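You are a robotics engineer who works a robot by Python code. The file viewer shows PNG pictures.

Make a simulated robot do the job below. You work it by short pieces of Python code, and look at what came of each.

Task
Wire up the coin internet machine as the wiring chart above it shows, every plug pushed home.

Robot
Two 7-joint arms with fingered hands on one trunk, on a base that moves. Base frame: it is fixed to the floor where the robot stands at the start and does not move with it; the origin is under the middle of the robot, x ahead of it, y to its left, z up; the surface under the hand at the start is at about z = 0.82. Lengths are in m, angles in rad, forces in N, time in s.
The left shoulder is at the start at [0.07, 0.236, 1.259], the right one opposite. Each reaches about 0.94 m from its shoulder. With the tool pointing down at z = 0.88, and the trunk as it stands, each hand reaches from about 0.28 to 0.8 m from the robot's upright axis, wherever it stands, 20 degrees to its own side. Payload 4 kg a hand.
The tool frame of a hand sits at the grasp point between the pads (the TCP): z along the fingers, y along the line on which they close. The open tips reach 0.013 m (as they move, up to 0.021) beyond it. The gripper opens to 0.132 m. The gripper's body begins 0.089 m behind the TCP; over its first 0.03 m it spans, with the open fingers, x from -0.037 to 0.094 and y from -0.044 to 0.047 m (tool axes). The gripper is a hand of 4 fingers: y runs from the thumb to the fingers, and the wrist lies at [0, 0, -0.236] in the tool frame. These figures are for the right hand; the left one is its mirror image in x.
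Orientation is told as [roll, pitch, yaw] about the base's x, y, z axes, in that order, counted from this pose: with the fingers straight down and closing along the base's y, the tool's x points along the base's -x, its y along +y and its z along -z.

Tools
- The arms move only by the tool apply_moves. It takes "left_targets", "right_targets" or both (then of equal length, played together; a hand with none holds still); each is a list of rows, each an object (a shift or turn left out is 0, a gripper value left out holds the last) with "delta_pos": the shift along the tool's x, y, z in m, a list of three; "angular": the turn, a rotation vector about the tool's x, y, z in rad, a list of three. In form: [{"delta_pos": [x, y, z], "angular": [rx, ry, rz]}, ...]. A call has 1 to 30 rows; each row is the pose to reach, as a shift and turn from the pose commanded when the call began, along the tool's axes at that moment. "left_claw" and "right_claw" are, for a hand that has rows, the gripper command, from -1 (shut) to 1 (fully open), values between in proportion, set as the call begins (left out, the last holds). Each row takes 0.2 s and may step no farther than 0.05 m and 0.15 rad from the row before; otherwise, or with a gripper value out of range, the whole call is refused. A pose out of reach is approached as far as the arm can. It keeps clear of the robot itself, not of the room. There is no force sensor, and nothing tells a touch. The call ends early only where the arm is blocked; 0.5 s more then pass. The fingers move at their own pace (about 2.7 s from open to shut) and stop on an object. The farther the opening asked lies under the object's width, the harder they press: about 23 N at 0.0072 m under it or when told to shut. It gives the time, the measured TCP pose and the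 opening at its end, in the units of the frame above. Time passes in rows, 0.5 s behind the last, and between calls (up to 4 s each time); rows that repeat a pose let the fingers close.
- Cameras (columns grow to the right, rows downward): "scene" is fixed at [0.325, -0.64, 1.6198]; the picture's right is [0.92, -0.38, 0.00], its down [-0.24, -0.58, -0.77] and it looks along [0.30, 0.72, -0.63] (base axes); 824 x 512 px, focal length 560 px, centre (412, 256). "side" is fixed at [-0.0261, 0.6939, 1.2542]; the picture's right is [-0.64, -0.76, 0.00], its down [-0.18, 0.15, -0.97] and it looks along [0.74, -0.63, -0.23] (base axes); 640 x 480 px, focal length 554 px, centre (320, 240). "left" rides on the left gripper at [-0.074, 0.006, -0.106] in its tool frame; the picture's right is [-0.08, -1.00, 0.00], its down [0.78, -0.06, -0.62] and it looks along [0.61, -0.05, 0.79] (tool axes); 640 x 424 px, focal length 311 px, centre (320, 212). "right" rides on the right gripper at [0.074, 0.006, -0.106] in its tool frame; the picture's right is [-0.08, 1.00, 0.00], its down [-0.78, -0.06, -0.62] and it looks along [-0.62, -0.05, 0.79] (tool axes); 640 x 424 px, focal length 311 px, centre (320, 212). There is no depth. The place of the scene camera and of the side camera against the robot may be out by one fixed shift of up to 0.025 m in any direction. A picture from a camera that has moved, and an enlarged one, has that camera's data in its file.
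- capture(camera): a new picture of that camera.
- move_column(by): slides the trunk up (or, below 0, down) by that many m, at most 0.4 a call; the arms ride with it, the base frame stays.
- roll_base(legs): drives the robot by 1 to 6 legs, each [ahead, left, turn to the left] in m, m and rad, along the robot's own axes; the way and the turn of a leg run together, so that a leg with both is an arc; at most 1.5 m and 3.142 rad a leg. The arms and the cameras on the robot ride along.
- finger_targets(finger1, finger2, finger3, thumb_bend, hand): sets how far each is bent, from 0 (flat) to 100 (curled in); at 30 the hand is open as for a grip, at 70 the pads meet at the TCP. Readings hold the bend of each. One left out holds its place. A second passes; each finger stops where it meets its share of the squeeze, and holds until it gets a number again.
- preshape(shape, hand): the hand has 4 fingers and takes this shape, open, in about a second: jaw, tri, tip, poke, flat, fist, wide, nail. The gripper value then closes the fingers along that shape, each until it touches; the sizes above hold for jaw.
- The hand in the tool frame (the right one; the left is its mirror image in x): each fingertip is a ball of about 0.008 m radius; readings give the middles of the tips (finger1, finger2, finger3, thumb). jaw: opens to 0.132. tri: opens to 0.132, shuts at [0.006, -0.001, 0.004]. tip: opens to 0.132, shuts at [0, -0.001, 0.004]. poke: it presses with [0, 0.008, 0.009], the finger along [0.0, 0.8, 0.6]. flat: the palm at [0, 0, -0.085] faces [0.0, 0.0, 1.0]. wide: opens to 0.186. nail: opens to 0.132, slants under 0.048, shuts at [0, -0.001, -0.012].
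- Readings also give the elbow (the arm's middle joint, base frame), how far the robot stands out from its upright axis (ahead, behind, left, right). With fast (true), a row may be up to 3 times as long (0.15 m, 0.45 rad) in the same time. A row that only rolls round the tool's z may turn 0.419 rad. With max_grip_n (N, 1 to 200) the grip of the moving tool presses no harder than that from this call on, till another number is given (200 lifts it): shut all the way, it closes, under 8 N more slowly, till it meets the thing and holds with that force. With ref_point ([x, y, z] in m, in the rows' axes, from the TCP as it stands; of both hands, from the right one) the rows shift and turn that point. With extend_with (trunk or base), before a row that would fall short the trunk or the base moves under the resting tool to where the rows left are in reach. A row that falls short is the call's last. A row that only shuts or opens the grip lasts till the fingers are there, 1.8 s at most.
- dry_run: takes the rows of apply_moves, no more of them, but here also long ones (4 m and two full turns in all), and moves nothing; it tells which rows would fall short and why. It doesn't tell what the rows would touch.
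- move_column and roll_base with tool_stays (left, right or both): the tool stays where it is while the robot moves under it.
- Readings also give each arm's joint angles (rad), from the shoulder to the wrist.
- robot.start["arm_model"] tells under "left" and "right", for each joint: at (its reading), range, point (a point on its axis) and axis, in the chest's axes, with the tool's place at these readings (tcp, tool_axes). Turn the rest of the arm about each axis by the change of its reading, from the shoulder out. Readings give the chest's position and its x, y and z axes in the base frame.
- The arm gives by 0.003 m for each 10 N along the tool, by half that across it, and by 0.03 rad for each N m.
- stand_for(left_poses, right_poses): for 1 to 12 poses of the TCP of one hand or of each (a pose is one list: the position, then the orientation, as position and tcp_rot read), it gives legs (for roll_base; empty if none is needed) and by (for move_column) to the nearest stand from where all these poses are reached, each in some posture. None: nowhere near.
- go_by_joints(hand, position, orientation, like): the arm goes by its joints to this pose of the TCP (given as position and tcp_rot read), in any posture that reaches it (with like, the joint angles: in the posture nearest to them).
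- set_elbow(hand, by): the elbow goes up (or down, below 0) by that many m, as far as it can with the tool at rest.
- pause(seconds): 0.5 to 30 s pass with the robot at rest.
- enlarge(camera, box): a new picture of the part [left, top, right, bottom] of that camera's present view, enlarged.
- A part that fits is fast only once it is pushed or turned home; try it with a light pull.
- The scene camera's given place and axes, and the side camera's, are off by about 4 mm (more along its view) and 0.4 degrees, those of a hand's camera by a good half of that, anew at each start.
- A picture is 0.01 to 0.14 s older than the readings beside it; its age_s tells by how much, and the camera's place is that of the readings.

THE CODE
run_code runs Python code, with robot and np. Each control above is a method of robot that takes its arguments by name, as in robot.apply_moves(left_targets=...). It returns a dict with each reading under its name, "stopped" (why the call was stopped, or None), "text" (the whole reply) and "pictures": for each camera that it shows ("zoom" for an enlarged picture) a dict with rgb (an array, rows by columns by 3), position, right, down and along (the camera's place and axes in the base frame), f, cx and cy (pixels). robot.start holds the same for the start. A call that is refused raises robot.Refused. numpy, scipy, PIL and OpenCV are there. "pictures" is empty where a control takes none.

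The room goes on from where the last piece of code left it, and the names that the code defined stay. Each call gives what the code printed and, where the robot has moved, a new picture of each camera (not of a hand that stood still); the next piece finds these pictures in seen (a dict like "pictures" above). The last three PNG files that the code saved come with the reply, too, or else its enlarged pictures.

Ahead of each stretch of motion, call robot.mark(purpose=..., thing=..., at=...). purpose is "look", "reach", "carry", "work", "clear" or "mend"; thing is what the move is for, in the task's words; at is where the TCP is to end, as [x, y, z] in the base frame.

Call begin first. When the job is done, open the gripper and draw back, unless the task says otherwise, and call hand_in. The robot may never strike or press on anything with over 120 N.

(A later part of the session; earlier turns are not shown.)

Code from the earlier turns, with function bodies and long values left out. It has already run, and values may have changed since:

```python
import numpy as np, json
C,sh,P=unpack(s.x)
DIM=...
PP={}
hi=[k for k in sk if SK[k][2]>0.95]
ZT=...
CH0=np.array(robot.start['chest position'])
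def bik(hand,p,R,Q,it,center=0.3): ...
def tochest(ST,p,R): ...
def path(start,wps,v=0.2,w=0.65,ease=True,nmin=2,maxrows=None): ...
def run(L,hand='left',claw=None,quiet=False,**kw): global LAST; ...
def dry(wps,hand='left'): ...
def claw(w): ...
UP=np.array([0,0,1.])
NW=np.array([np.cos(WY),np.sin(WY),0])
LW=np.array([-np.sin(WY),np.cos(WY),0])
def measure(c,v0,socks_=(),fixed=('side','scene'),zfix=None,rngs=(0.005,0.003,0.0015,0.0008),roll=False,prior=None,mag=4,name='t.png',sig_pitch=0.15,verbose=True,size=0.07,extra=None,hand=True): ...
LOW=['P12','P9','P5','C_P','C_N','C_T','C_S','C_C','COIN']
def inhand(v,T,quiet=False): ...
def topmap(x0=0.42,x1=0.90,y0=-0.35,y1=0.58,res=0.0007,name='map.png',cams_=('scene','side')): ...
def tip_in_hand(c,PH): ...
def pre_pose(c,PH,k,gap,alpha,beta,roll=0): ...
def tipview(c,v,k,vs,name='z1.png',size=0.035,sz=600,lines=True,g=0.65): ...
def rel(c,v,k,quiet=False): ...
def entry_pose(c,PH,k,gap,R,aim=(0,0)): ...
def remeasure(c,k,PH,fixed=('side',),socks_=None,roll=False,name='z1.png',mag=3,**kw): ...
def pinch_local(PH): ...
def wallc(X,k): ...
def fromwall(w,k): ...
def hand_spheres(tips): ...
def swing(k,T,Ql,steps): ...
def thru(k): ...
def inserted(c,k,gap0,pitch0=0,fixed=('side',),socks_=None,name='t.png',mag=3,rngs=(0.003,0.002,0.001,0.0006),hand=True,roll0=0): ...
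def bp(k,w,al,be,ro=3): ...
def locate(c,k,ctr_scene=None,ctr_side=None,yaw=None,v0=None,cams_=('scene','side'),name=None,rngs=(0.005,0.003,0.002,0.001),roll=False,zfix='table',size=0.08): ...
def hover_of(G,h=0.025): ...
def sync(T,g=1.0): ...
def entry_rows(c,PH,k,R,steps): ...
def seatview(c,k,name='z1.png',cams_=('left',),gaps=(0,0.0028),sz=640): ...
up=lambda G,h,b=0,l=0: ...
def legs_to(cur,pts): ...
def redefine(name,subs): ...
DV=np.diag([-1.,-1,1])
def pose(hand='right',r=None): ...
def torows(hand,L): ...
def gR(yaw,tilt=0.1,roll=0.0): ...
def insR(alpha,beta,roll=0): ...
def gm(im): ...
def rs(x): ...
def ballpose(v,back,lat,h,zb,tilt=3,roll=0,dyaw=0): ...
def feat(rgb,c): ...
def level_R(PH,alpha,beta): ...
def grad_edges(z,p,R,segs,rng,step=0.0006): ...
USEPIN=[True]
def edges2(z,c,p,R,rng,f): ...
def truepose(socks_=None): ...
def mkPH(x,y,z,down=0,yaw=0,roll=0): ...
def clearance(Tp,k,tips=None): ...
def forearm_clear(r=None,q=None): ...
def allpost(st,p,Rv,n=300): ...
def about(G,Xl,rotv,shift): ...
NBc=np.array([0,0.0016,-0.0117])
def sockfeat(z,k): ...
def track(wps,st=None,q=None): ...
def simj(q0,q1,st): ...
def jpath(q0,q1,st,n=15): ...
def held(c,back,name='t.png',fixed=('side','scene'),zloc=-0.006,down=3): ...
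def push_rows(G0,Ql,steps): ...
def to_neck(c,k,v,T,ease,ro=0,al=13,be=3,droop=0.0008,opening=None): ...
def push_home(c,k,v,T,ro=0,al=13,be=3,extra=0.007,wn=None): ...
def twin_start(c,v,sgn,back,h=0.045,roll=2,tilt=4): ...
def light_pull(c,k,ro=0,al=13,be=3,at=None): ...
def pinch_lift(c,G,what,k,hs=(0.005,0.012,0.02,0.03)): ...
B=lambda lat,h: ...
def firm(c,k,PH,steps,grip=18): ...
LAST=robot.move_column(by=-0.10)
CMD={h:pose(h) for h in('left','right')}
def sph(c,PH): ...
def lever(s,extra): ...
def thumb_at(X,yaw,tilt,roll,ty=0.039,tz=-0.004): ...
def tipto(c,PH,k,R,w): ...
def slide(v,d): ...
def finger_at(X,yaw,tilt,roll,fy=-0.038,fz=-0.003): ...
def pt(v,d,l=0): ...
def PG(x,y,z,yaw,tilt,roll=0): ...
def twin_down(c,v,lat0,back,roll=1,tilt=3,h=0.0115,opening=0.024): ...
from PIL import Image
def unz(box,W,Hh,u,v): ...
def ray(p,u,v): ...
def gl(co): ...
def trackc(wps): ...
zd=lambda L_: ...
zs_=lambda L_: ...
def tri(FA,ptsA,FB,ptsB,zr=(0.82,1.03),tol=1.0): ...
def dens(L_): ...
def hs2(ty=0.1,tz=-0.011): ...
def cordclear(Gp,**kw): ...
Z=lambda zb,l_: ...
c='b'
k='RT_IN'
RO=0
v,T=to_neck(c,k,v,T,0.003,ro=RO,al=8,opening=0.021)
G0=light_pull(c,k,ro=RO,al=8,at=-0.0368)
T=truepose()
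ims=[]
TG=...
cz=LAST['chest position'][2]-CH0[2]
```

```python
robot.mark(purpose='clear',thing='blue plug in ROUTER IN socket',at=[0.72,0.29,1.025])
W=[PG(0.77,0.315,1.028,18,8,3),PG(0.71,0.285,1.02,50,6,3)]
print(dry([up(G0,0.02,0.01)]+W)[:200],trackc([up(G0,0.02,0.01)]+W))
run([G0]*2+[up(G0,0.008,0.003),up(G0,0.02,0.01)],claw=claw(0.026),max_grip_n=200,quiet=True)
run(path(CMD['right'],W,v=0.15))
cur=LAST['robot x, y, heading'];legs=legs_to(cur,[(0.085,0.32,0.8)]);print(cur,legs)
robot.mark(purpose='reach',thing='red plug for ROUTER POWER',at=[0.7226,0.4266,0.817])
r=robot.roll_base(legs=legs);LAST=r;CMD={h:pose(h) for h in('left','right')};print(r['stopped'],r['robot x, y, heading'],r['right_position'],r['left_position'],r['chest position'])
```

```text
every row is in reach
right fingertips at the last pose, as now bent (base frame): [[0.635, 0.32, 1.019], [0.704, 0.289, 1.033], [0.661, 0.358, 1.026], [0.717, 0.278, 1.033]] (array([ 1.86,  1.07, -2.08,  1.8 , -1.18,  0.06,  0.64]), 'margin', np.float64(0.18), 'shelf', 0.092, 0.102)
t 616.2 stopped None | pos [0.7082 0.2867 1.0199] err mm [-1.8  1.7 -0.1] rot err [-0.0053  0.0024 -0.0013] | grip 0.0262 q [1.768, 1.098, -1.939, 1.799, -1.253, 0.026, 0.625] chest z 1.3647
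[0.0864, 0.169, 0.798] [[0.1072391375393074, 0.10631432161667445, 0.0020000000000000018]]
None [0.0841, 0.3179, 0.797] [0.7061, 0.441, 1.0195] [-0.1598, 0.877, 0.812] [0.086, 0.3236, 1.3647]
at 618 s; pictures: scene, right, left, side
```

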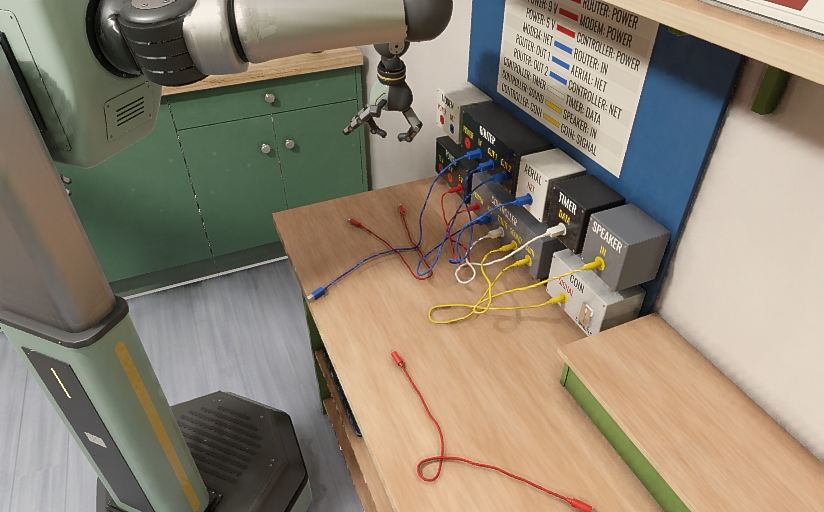

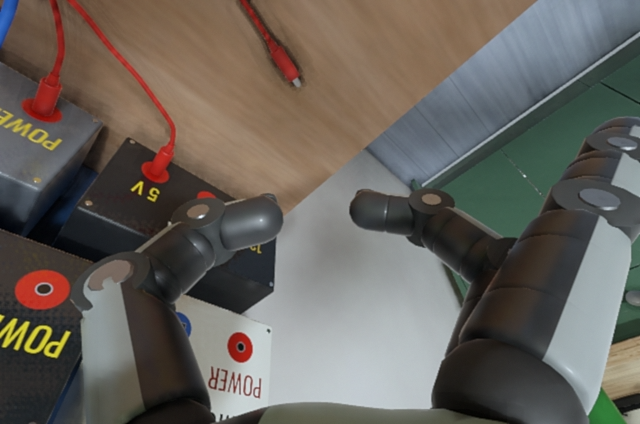

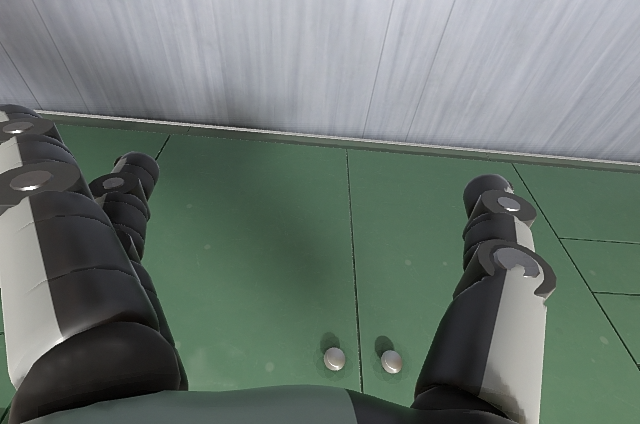

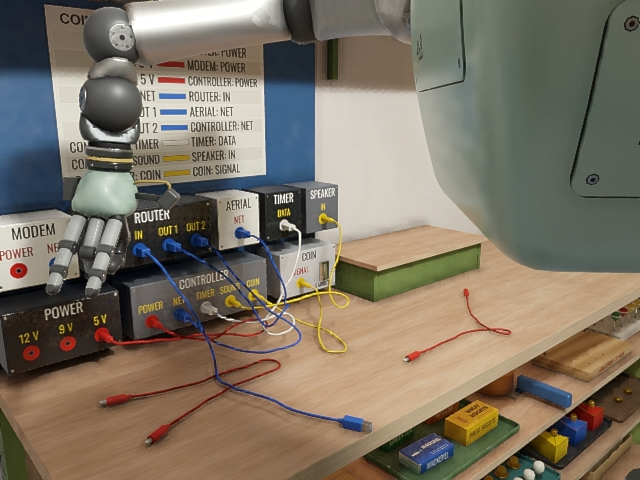

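```python
c='r';k='RT_P'
locate('r','R1a',v0=PP['R1a']);locate('r','R1b',v0=PP['R1b']);v=PP['R1a'].copy();v[4]=0
H=ballpose(v,0.0235,0,0.035,-0.012,4,3)
W=[(H[0]+np.array([-0.008,0.012,0.07]),gR(np.radians(70),np.radians(3),np.radians(3))),H];print(dry(W)[:100],trackc(W))
run(path(CMD['right'],W,v=0.15))
v,T,vs=measure(c,v,LOW+hi,zfix=ZT+DIM[c][2]/2,mag=3)
```

```text
R1a [0.7289 0.4493 0.8255] [76.2  0.2 -0. ] [(31, 0.12), (87, 0.05)]
R1b [0.5949 0.4385 0.8258] [118.  -1.   0.] [(50, 0.18), (82, 0.09)]
every row is in reach
right fingertips at the last pose, as now bent (base frame): [[0.618, 0.429, 0 (array([ 1.41,  0.91, -2.04,  1.42, -0.9 ,  0.04, -0.  ]), 'margin', np.float64(0.26), 'shelf', 0.109, 0.162)
t 620.8 stopped None | pos [0.7218 0.4293 0.8436] err mm [-0.2  1.7  0.4] rot err [ 0.0016  0.0012 -0.0024] | grip 0.0262 q [1.452, 0.929, -2.091, 1.45, -0.88, 0.051, 0.017] chest z 1.3637
plug [0.729  0.4491 0.8251] [76.3  1.2 -0. ] [('right', 122, 0.12), ('side', 44, 0.08), ('scene', 33, 0.09)] sockets ['P9']
tcp [0.7235 0.4268 0.8436] vs cmd mm [ 1.6 -0.8  0.4] [ 0.0011  0.0015 -0.0041]
at 621 s; pictures: scene, right, side, t.png
```

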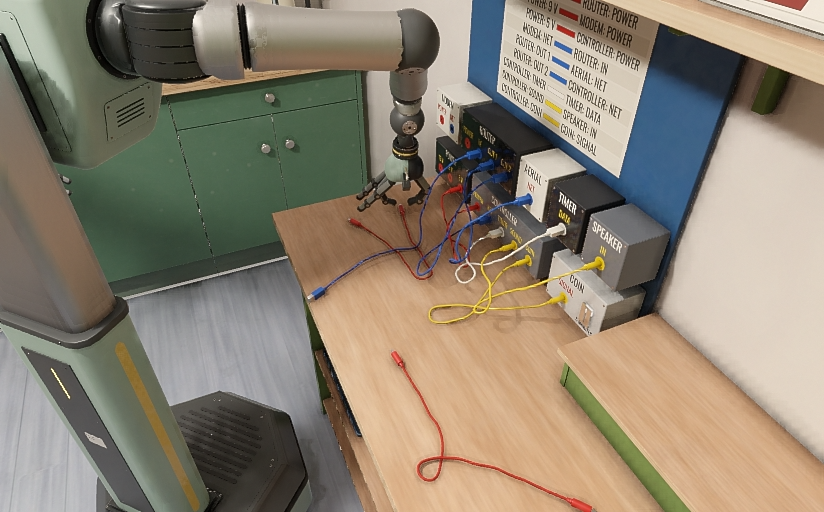

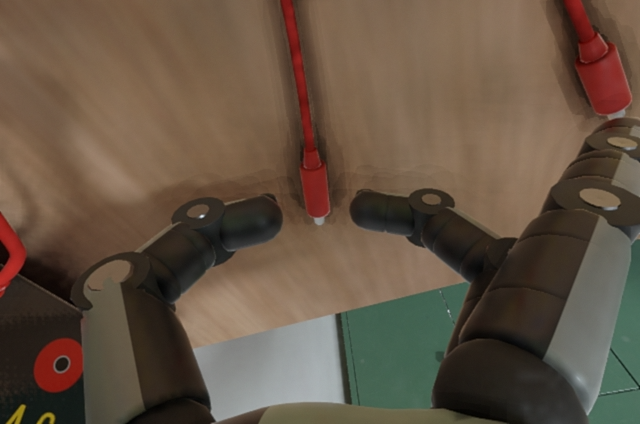

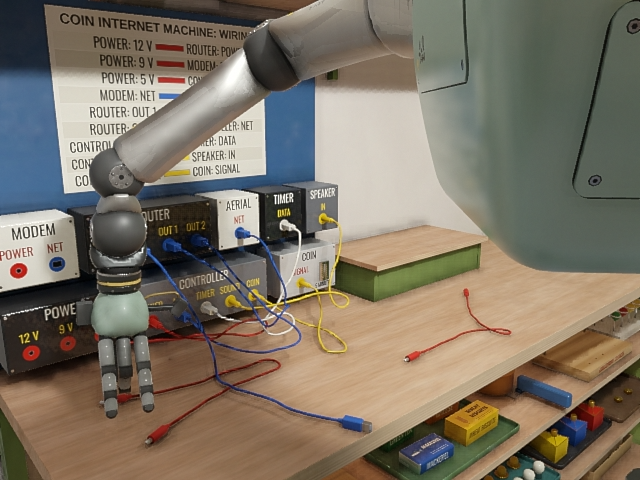

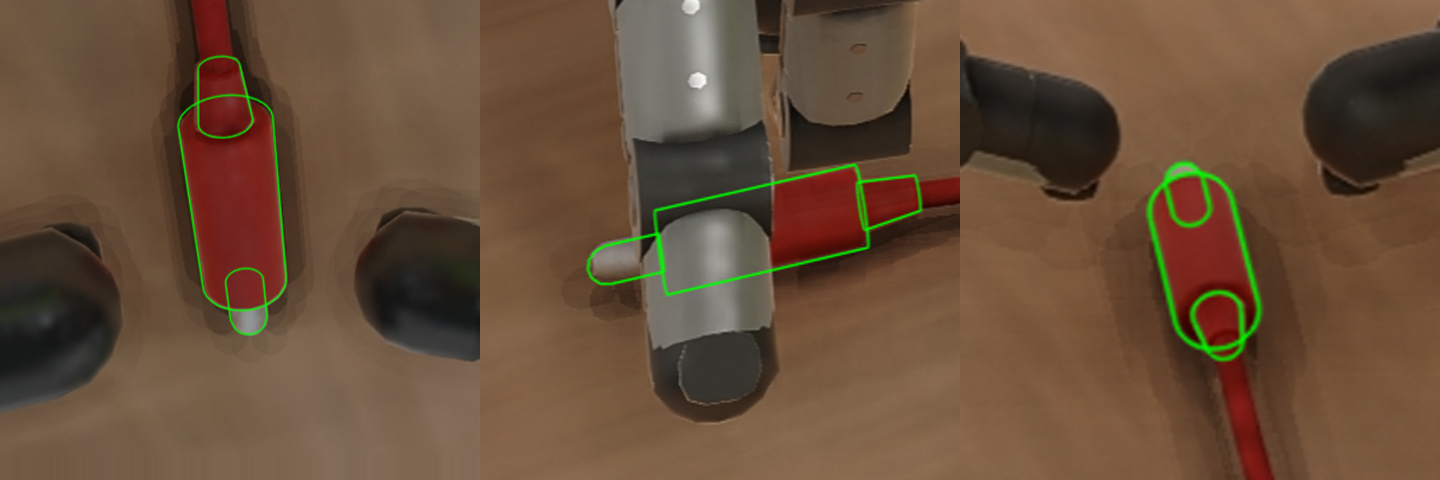

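```python
sync(T,0.7);v[4]=0
G=ballpose(v,0.0238,0,0.009,-0.012,5,3,dyaw=1.5)
run(path(CMD['right'],[G],v=0.04,nmin=4))
pinch_lift(c,G,'red plug',k)
v,T,PH=held(c,0.0238)
```

```text
t 622.3 stopped None | pos [0.7223 0.4276 0.817 ] err mm [ 0.3  0.2 -0.2] rot err [ 0.0001 -0.0036  0.0008] | grip 0.0264 q [1.393, 0.911, -2.094, 1.407, -0.81, 0.045, -0.028] chest z 1.3638
t 625.6 stopped None | pos [0.7221 0.4276 0.8473] err mm [0.1 0.2 0.1] rot err [-0.0005 -0.0015  0.002 ] | grip 0.0064 q [1.45, 0.953, -2.077, 1.475, -0.874, 0.038, -0.017] chest z 1.3627
[[0.0235, 0.0915, -0.0031], [0.0003, 0.0087, -0.0105], [-0.0228, 0.0827, 0.002], [0.0003, -0.0158, -0.0129]] [12.0, 74.0, 22.0, 90.0]
plug [0.7317 0.452  0.8517] [77.7 -0.8 -0. ] [('right', 96, 0.1), ('scene', 24, 0.22)] sockets ['P9']
tcp [0.7226 0.4262 0.8475] vs cmd mm [ 0.6 -1.2  0.3] [ 0.0002 -0.0009  0.0004]
in hand: shoulder [27.4  3.2 -2. ] axis at pinch (y,z) mm [ 3.2 -4. ] nose-down 4.2 yaw(to fingers) 0.1
at 626 s; pictures: scene, right, side, t.png
```

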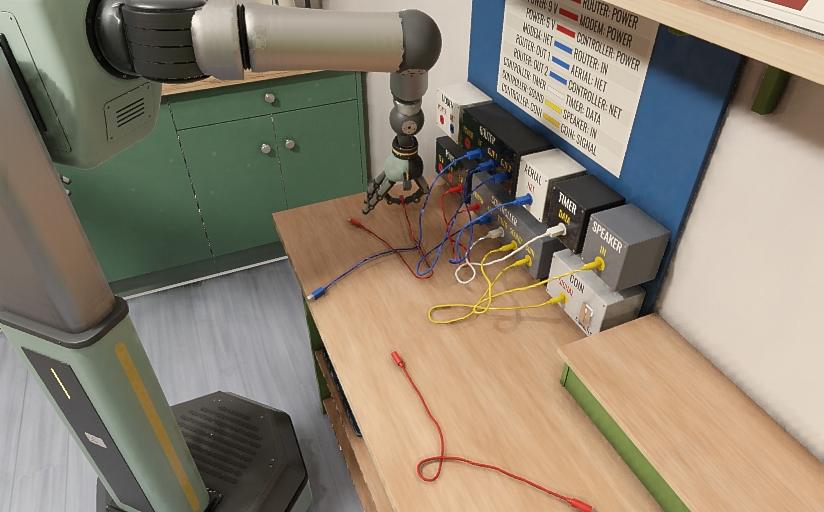

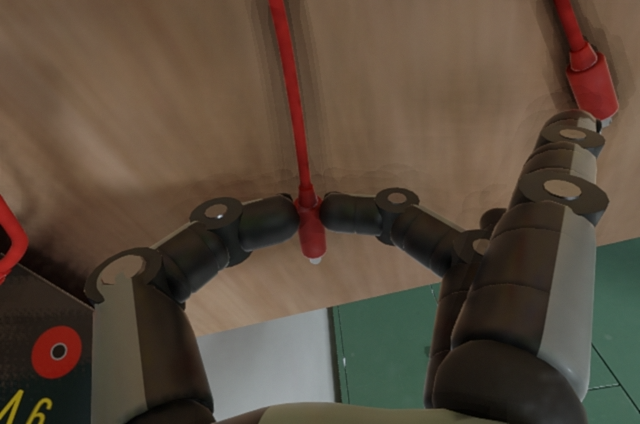

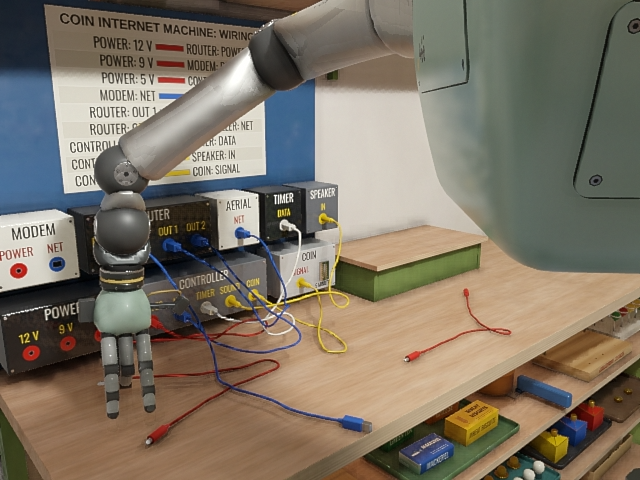

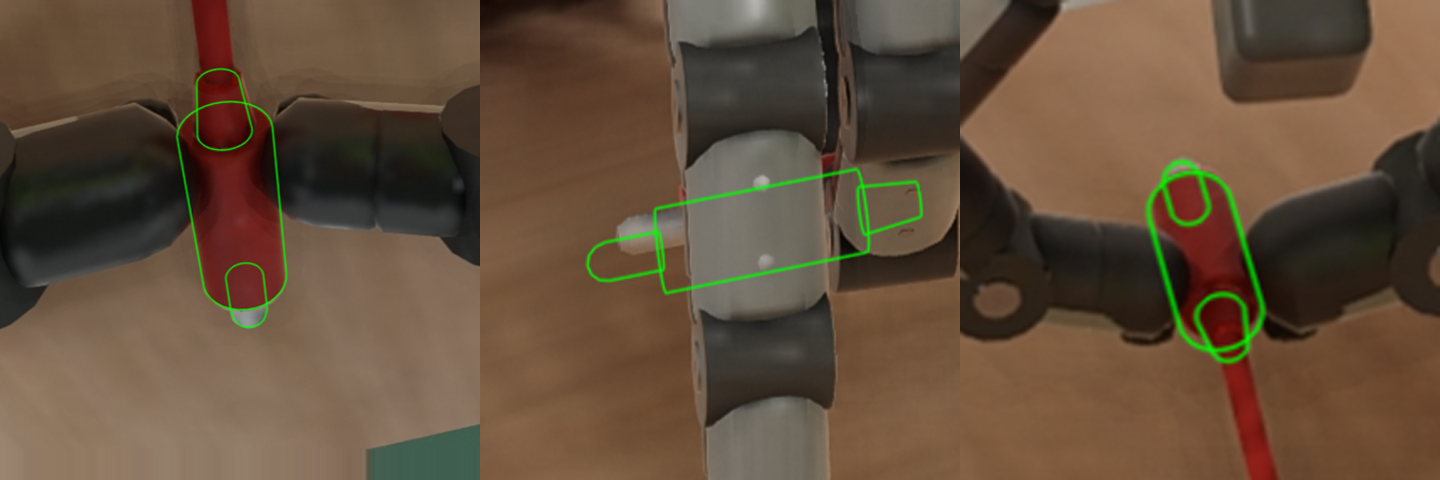

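```python
PH=mkPH(24,2.5,-5.8,3,0,0);RO=2;Rk=insR(4,3,RO);PRE=entry_pose(c,PH,k,0.010,Rk);print(clearance(PRE,k))
W=[PG(0.715,0.435,0.925,58,10,3),PG(0.74,0.42,1.0,26,14,3),(PRE[0]-NW*0.03+UP*0.012+LW*0.012,insR(8,8,RO)),PRE]
t_=dry(W);print(t_[:100]);print(trackc(W))
if t_.startswith('every'):
    run(path(CMD['right'],W,v=0.11,w=0.55));print(forearm_clear()[1])
    v,T,PH=remeasure(c,k,PH,fixed=('side','scene'))
```

```text
(0.0155, 5)
every row is in reach
right fingertips at the last pose, as now bent (base frame): [[0.796, 0.47, 1.
(array([ 1.72,  1.04, -1.98,  1.35, -1.24,  0.09,  1.05]), 'margin', np.float64(0.2), 'shelf', 0.1, 0.1)
t 629.3 stopped None | pos [0.8255 0.3812 0.9981] err mm [-1.3  1.2 -1.5] rot err [-0.0019 -0.0014  0.0005] | grip 0.0064 q [1.695, 1.07, -1.937, 1.377, -1.26, 0.065, 1.042] chest z 1.3646
0.10170579840223357
plug [0.8498 0.3796 1.0076] [ 4.1 -3.   0. ] [('right', 77, 0.07), ('side', 25, 0.16), ('scene', 19, 0.39)] sockets ['P12', 'P9', 'P5', 'C_P', 'C_T', 'C_S', 'RT_P']
tcp [0.8263 0.3808 0.9987] vs cmd mm [-0.5  0.8 -0.8] [-0.0002 -0.0018  0.0011]
in hand: shoulder [23.9  2.7 -7.3] axis at pinch (y,z) mm [ 2.6 -7.7] nose-down 1.1 yaw(to fingers) 0.1
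tip gap 10.8  tip off (left,up) 0.03 0.83 | axis hits wall at (left,up) 0.56 1.40 | shoulder gap 20.7 | nose-up 3.0 left 2.8 roll 0.0
at 629 s; pictures: scene, right, side, z1.png
```

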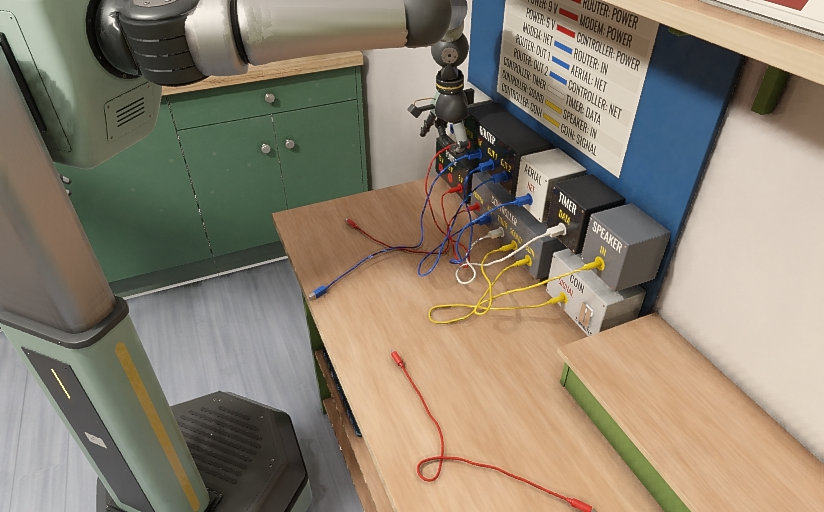

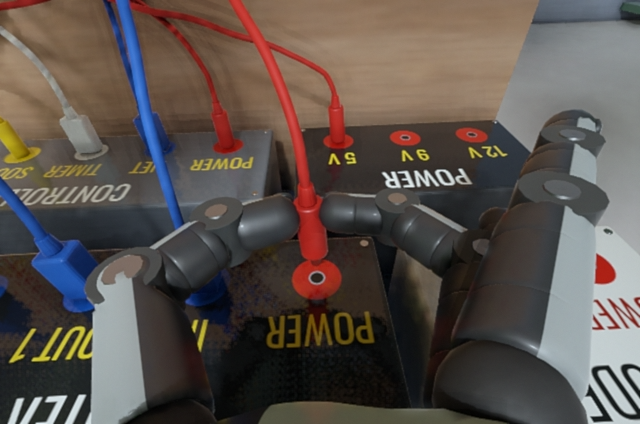

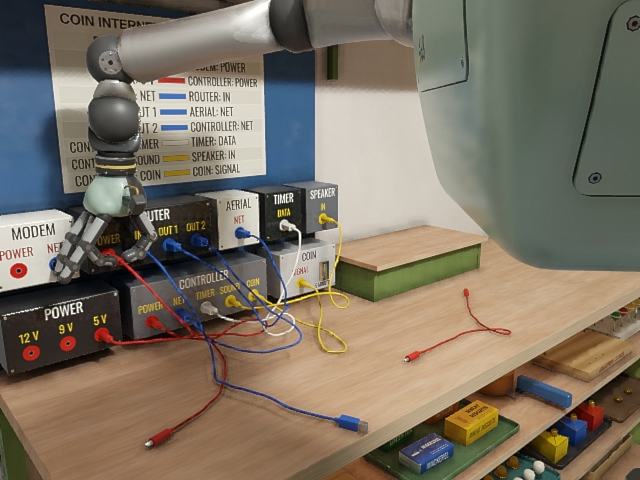

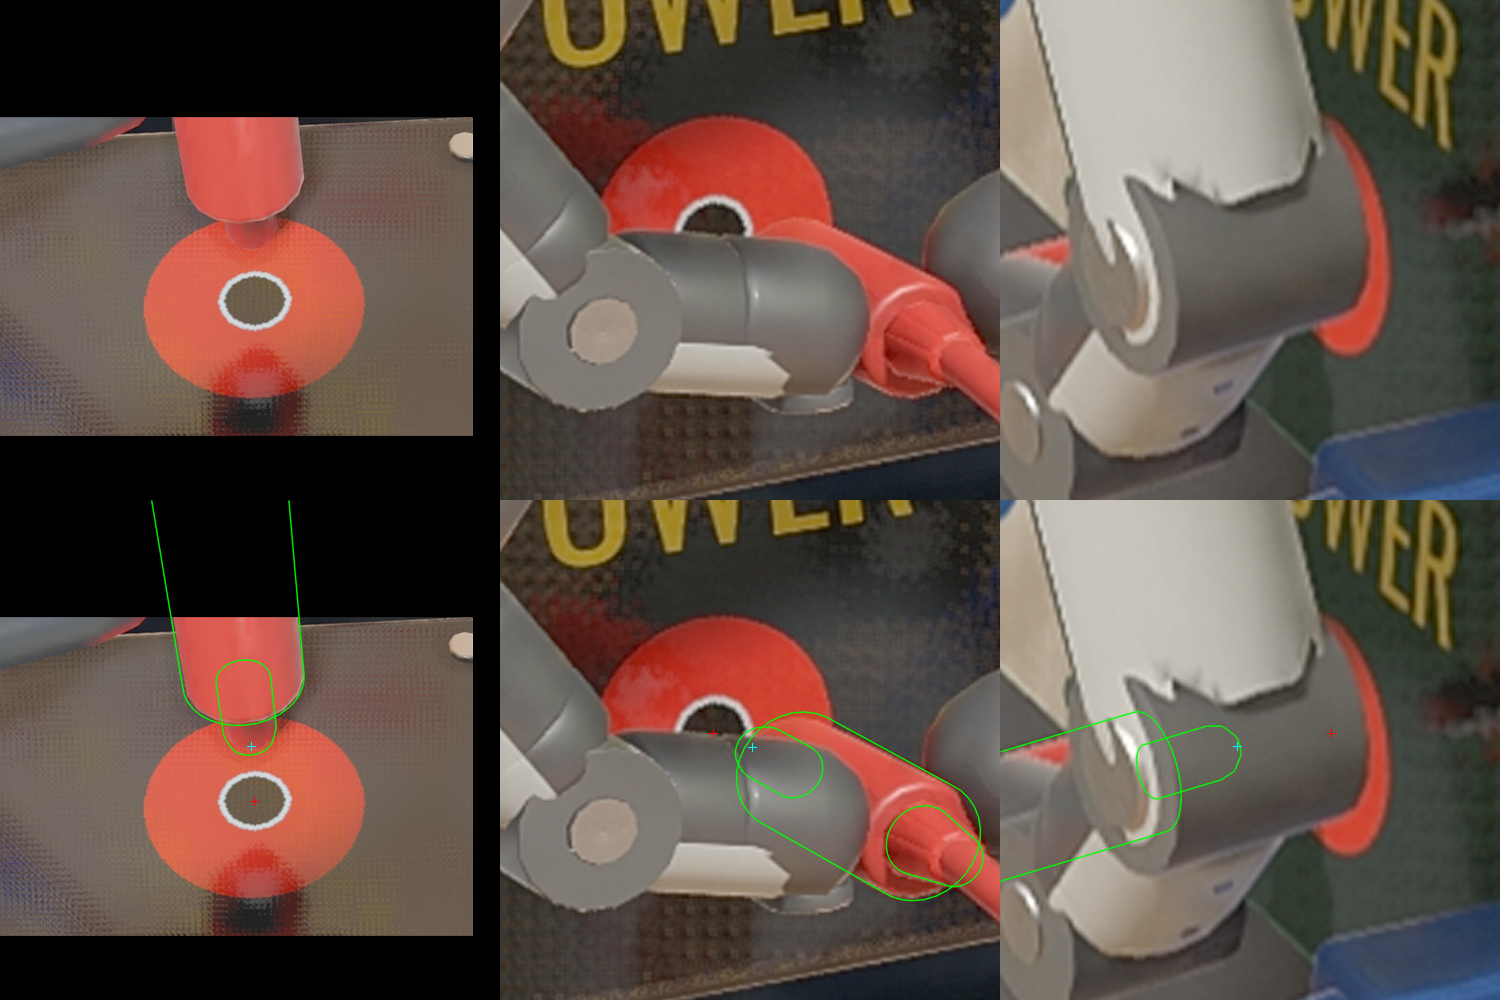

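```python
sync(T,0.7)
L=[tipto(c,PH,k,insR(a_,b_,RO),w_) for a_,b_,w_ in((3.8,3,[-0.0078,0,0.0005]),(3.5,3,[-0.0045,0,0.0004]),(3.5,3,[-0.0015,0,0.0004]))]
print([clearance(l,k) for l in L]);run(L)
v,T,PHn=remeasure(c,k,PH,fixed=('side','scene'),rngs=(0.0012,0.0008,0.0005))
print(np.round(wallc(T[0]+T[1]@tip_in_hand(c,PH),k)*1e3,1))
```

```text
[(0.013, 5), (0.0096, 5), (0.0066, 5)]
t 630.2 stopped None | pos [0.8356 0.383  0.999 ] err mm [0.1 2.  0.4] rot err [ 0.0022 -0.0018  0.0045] | grip 0.0064 q [1.688, 1.049, -1.939, 1.318, -1.26, 0.089, 1.005] chest z 1.3646
plug [0.8593 0.3801 1.0072] [ 4.2 -2.1  0. ] [('right', 69, 0.09), ('side', 24, 0.24), ('scene', 19, 0.19)] sockets ['P12', 'P9', 'P5', 'C_P', 'C_T', 'MOD_P', 'RT_P']
tcp [0.8358 0.3813 0.9987] vs cmd mm [0.3 0.3 0.1] [ 0.0025 -0.0027  0.0012]
in hand: shoulder [23.8  2.6 -7.1] axis at pinch (y,z) mm [ 2.6 -7.8] nose-down 1.6 yaw(to fingers) 0.0
tip gap 1.2  tip off (left,up) 0.33 0.33 | axis hits wall at (left,up) 0.39 0.37 | shoulder gap 11.2 | nose-up 2.1 left 2.9 roll 0.0
[-1.2  0.3  0.5]
at 630 s; pictures: scene, right, side, z1.png
```

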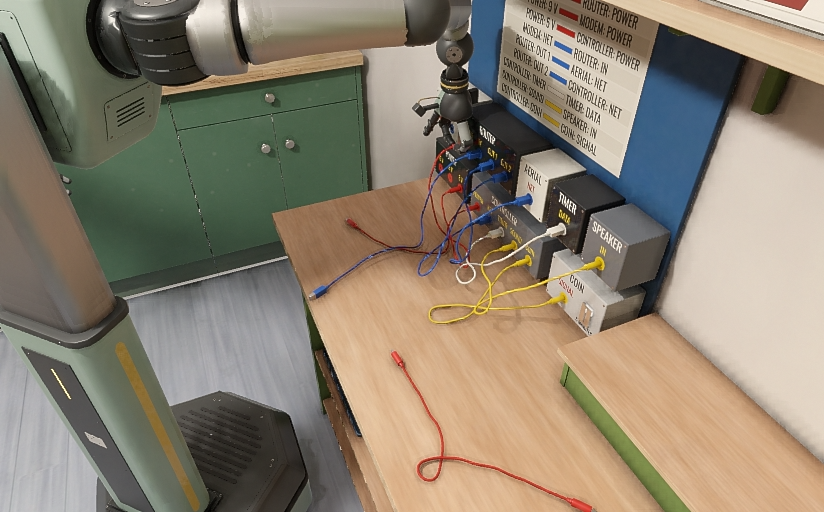

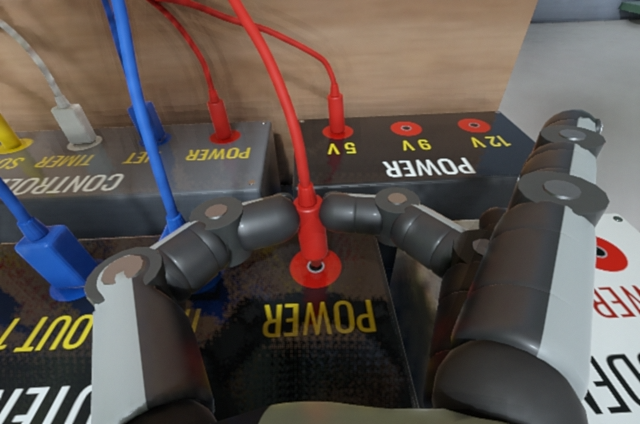

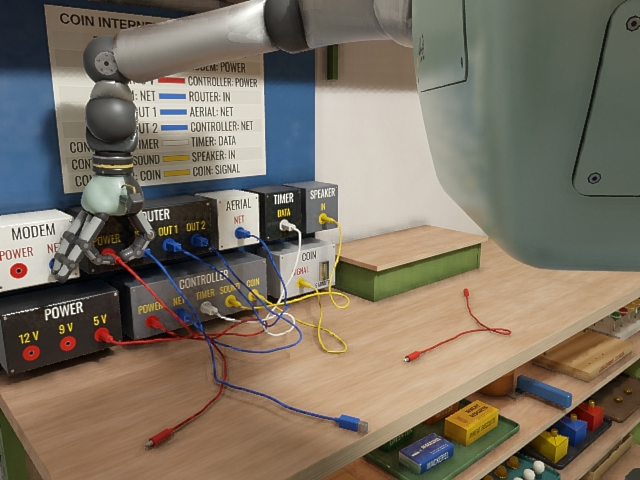

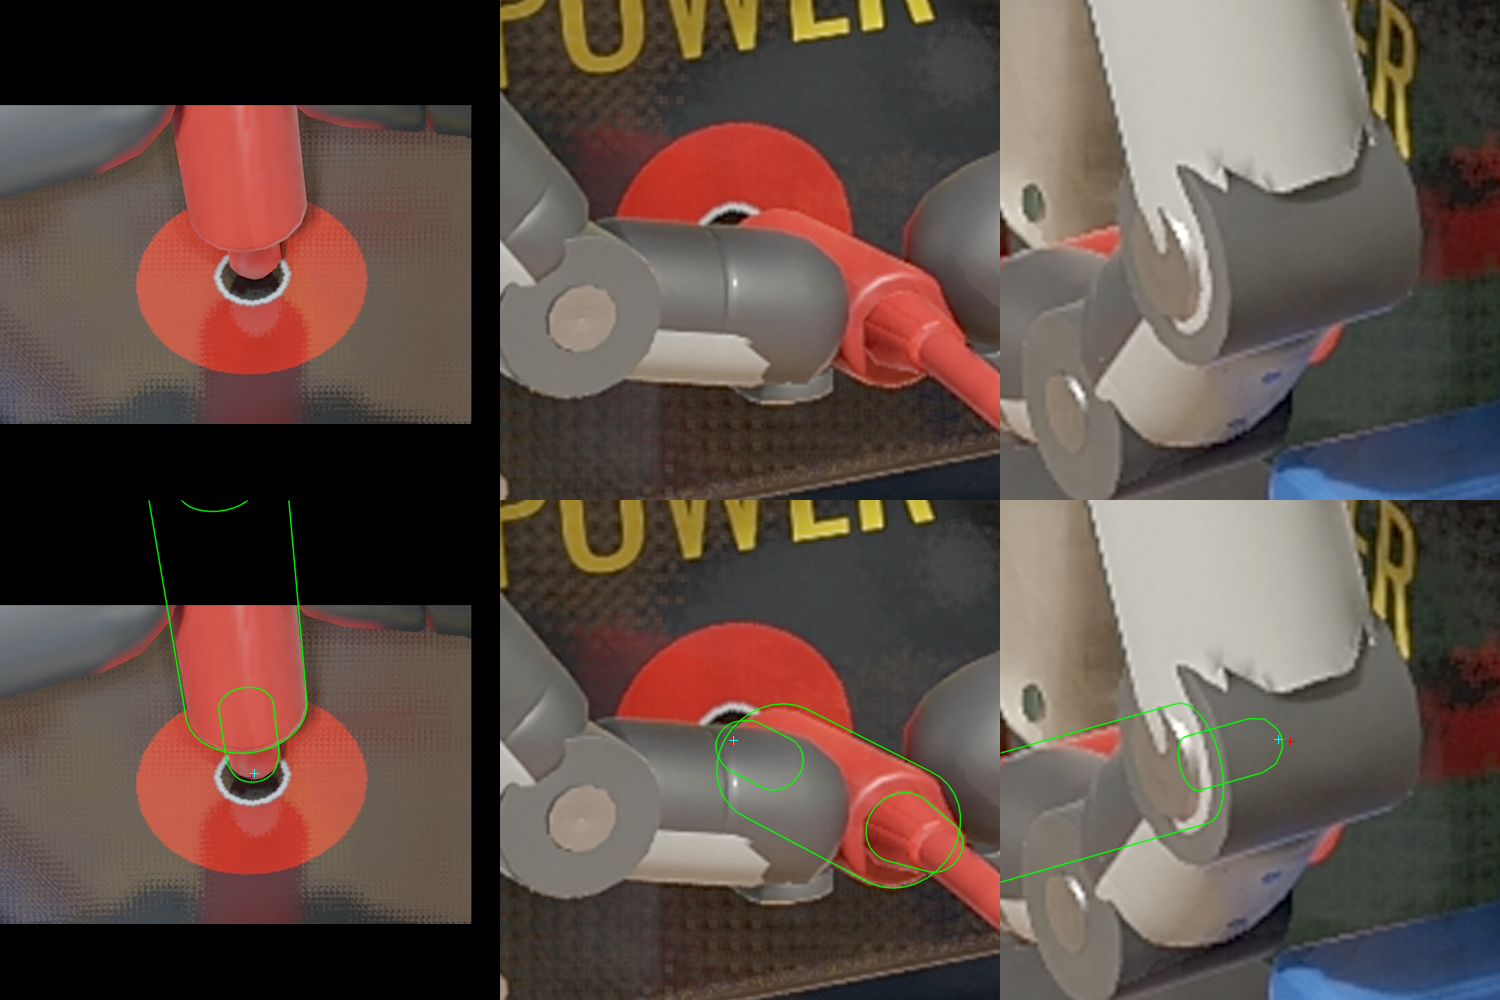

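```python
PH=PHn;sync(T,0.7)
L=[tipto(c,PH,k,insR(a_,b_,RO),w_) for a_,b_,w_ in((3.5,3,[0.0003,0,0.0004]),(3.5,3.3,[0.0018,0.0003,0.0006]),(3.7,3.8,[0.0033,0.001,0.0011]),(4,4.3,[0.0048,0.0018,0.0016]))]
print([clearance(l,k) for l in L])
robot.mark(purpose='work',thing='feed the red plug into ROUTER POWER socket',at=L[-1][0].tolist());run(L)
USEPIN[0]=False
v,T,vs=inserted(c,k,0.0065,pitch0=1,fixed=('side','scene'),rngs=(0.002,0.001,0.0006));PH2=inhand(v,T)
```

```text
[(0.0048, 5), (0.0037, 5), (0.0029, 5), (0.002, 5)]
t 631.4 stopped None | pos [0.8417 0.3821 1.0003] err mm [-0.1 -0.1  0.5] rot err [-0.0024  0.0046 -0.0002] | grip 0.0065 q [1.691, 1.038, -1.943, 1.292, -1.262, 0.096, 0.97] chest z 1.3633
plug [0.8633 0.3797 1.0074] [ 5.  -0.8  0. ] [('right', 51, 0.16), ('side', 16, 0.2), ('scene', 19, 0.55)] sockets ['P12', 'P9', 'P5', 'C_P', 'C_T', 'MOD_P']
tcp [0.8407 0.3806 1.0005] vs cmd mm [-1.1 -1.5  0.7] [-0.0029  0.0006 -0.003 ]
tip gap -2.8  tip off (left,up) -0.03 0.26 | axis hits wall at (left,up) -0.21 0.22 | shoulder gap 7.2 | nose-up 0.8 left 3.7 roll 0.0
in hand: shoulder [22.8  2.8 -5.4] axis at pinch (y,z) mm [ 2.6 -6.7] nose-down 3.2 yaw(to fingers) 0.4
at 631 s; pictures: scene, right, side, t.png
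```

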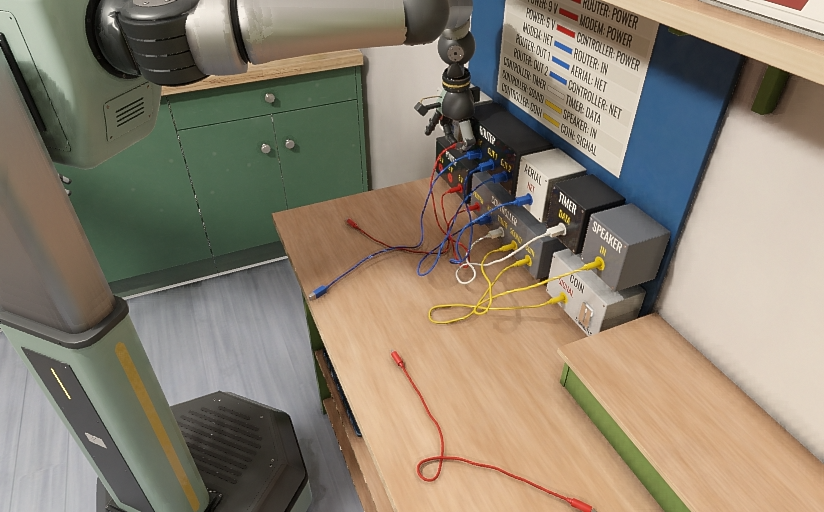

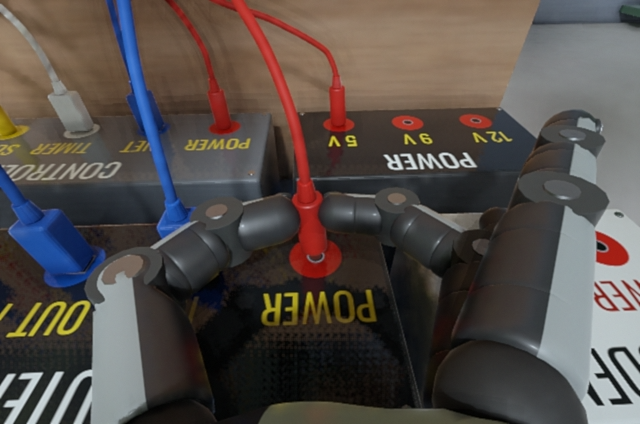

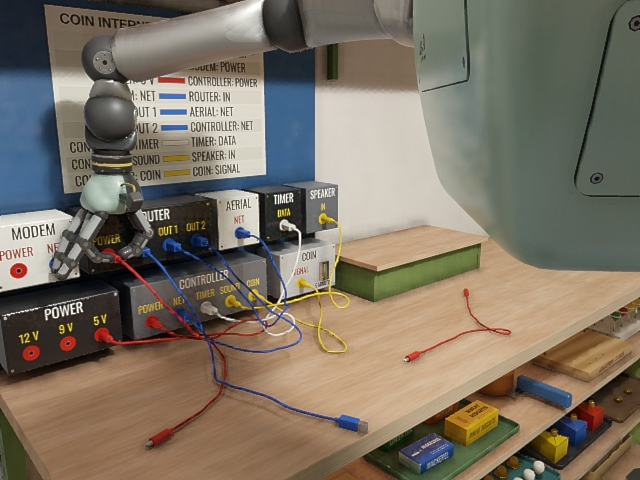

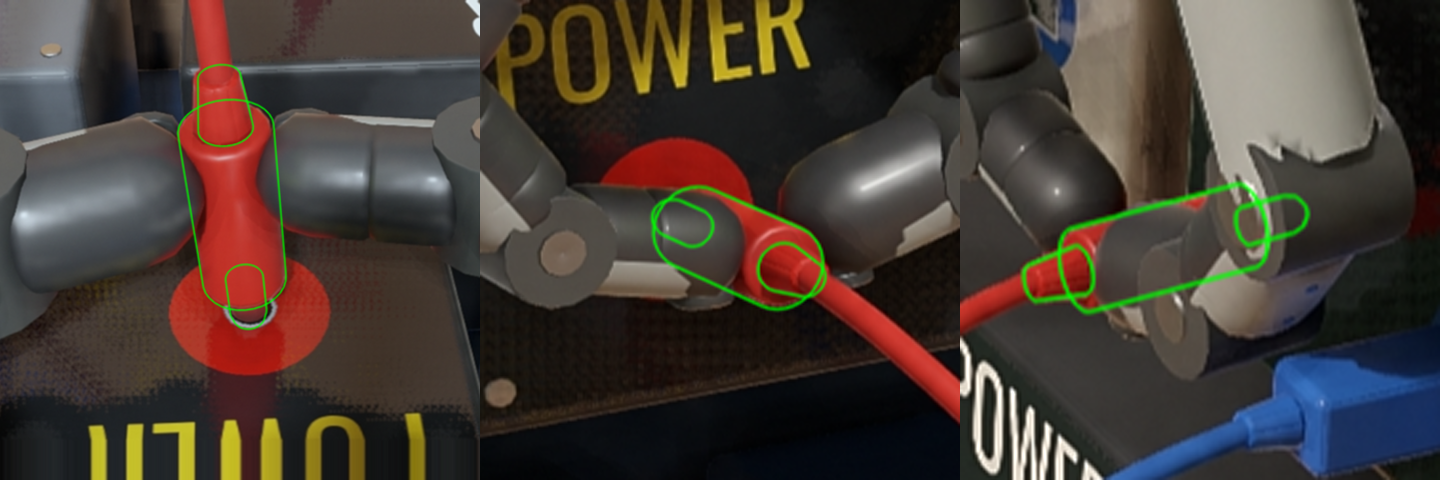

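```python
PH=PH2
firm(c,k,PH,[(0.0002,0.0007,0,0.4,0,0.4),(0.0008,0.0015,0,1,0,0.8),(0.002,0.0022,0,1.8,0,1.3),(0.0033,0.0027,0,2.6,0,1.9),(0.0046,0.003,0,3.3,0,2.5),(0.0058,0.003,0,4,0,3)],grip=18)
v,T,vs=inserted(c,k,0.004,pitch0=0.5,fixed=('side','scene'),rngs=(0.002,0.001,0.0006));PH2=inhand(v,T);print(LAST['right_fingertips'],forearm_clear()[1])
```

```text
clear [2.5, 2.6, 2.3, 2.0, 1.7, 1.4]
t 632.9 stopped None | pos [0.8437 0.3832 0.9994] err mm [-4.2 -2.1 -0.4] rot err [-0.0075  0.0043 -0.0019] | grip 0.0038 q [1.693, 1.065, -1.944, 1.356, -1.222, 0.017, 0.956] chest z 1.3645
plug [0.8656 0.3802 1.0071] [ 4.2 -1.7  0. ] [('right', 47, 0.16), ('side', 23, 0.27), ('scene', 22, 0.21)] sockets ['P12', 'P9', 'P5', 'C_P', 'C_T', 'MOD_P']
tcp [0.8445 0.3818 0.9994] vs cmd mm [-3.4 -3.5 -0.4] [-0.006   0.0019 -0.0036]
tip gap -5.1  tip off (left,up) 0.32 0.08 | axis hits wall at (left,up) 0.06 -0.07 | shoulder gap 4.9 | nose-up 1.7 left 2.9 roll 0.0
in hand: shoulder [21.5  4.5 -4.8] axis at pinch (y,z) mm [ 2.9 -7.1] nose-down 6.1 yaw(to fingers) 4.3
[[0.0224, 0.0818, 0.0023], [0.0011, 0.0077, -0.0109], [-0.023, 0.0772, 0.004], [-0.0007, -0.0151, -0.0128]] 0.10189162835576884
at 633 s; pictures: scene, right, side, t.png
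```

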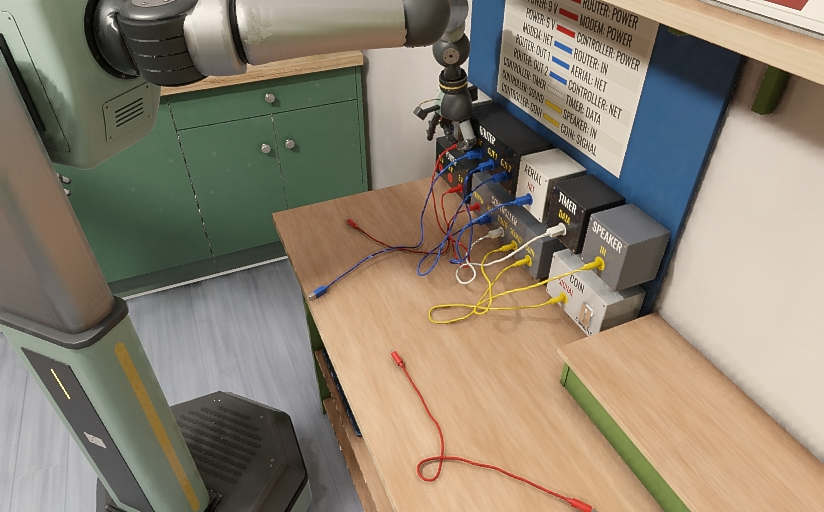

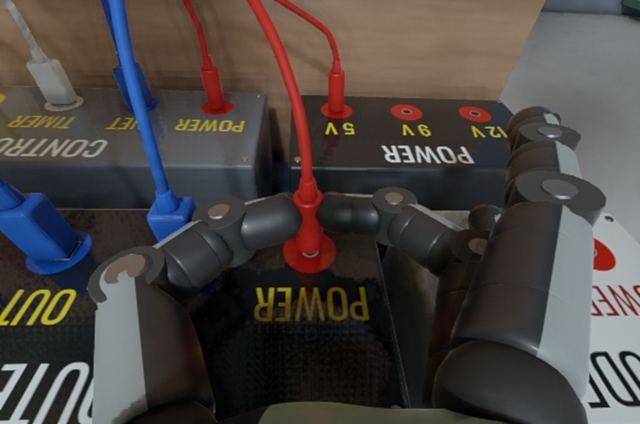

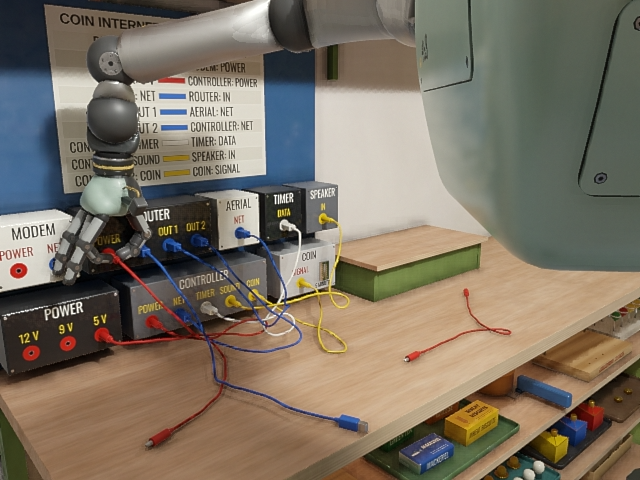

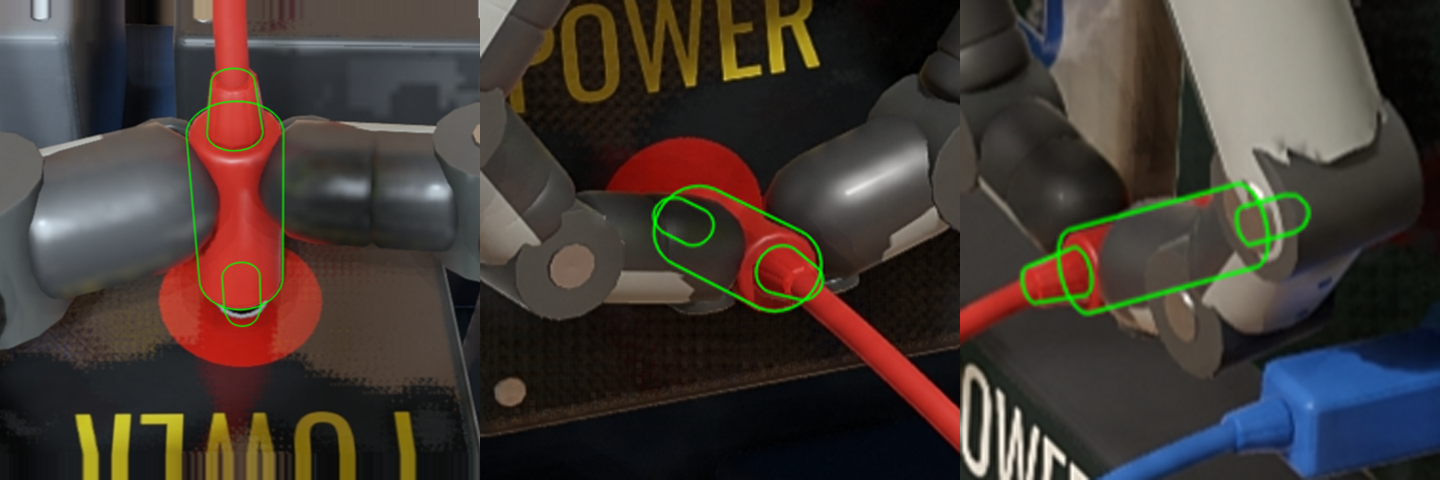

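```python
PH=PH2
firm(c,k,PH,[(0.001,0.0003,0.0002,0.4,0,0.2),(0.002,0.0005,0.0004,0.8,0,0.4),(0.003,0.0006,0.0005,1.2,0,0.6)],grip=20)
v,T,vs=inserted(c,k,0.0035,pitch0=0.5,fixed=('side','scene'),rngs=(0.002,0.001,0.0006));PH2=inhand(v,T);print(LAST['right_fingertips'],clearance(T,k))
```

```text
clear [-0.2, -0.8, -1.5]
t 633.8 stopped None | pos [0.8482 0.3841 0.9997] err mm [-2.8 -1.9 -0.6] rot err [-0.0033  0.0067 -0.0032] | grip 0.0031 q [1.693, 1.07, -1.944, 1.365, -1.211, 0.0, 0.951] chest z 1.3643
plug [0.869  0.3805 1.0074] [ 4.4 -2.7  0. ] [('right', 49, 0.26), ('side', 21, 0.12), ('scene', 21, 0.24)] sockets ['P12', 'P9', 'P5', 'C_P', 'C_T', 'MOD_P']
tcp [0.8482 0.3822 0.9996] vs cmd mm [-2.8 -3.8 -0.8] [-0.0044  0.005  -0.0056]
tip gap -8.5  tip off (left,up) 0.59 0.56 | axis hits wall at (left,up) 0.12 0.17 | shoulder gap 1.5 | nose-up 2.7 left 3.1 roll 0.0
in hand: shoulder [21.2  4.7 -4.7] axis at pinch (y,z) mm [ 3. -7.] nose-down 6.1 yaw(to fingers) 4.6
[[0.0224, 0.0818, 0.0023], [0.0011, 0.0077, -0.0109], [-0.023, 0.0772, 0.004], [-0.0003, -0.0148, -0.012]] (0.0009, 5)
at 634 s; pictures: scene, right, side, t.png
```

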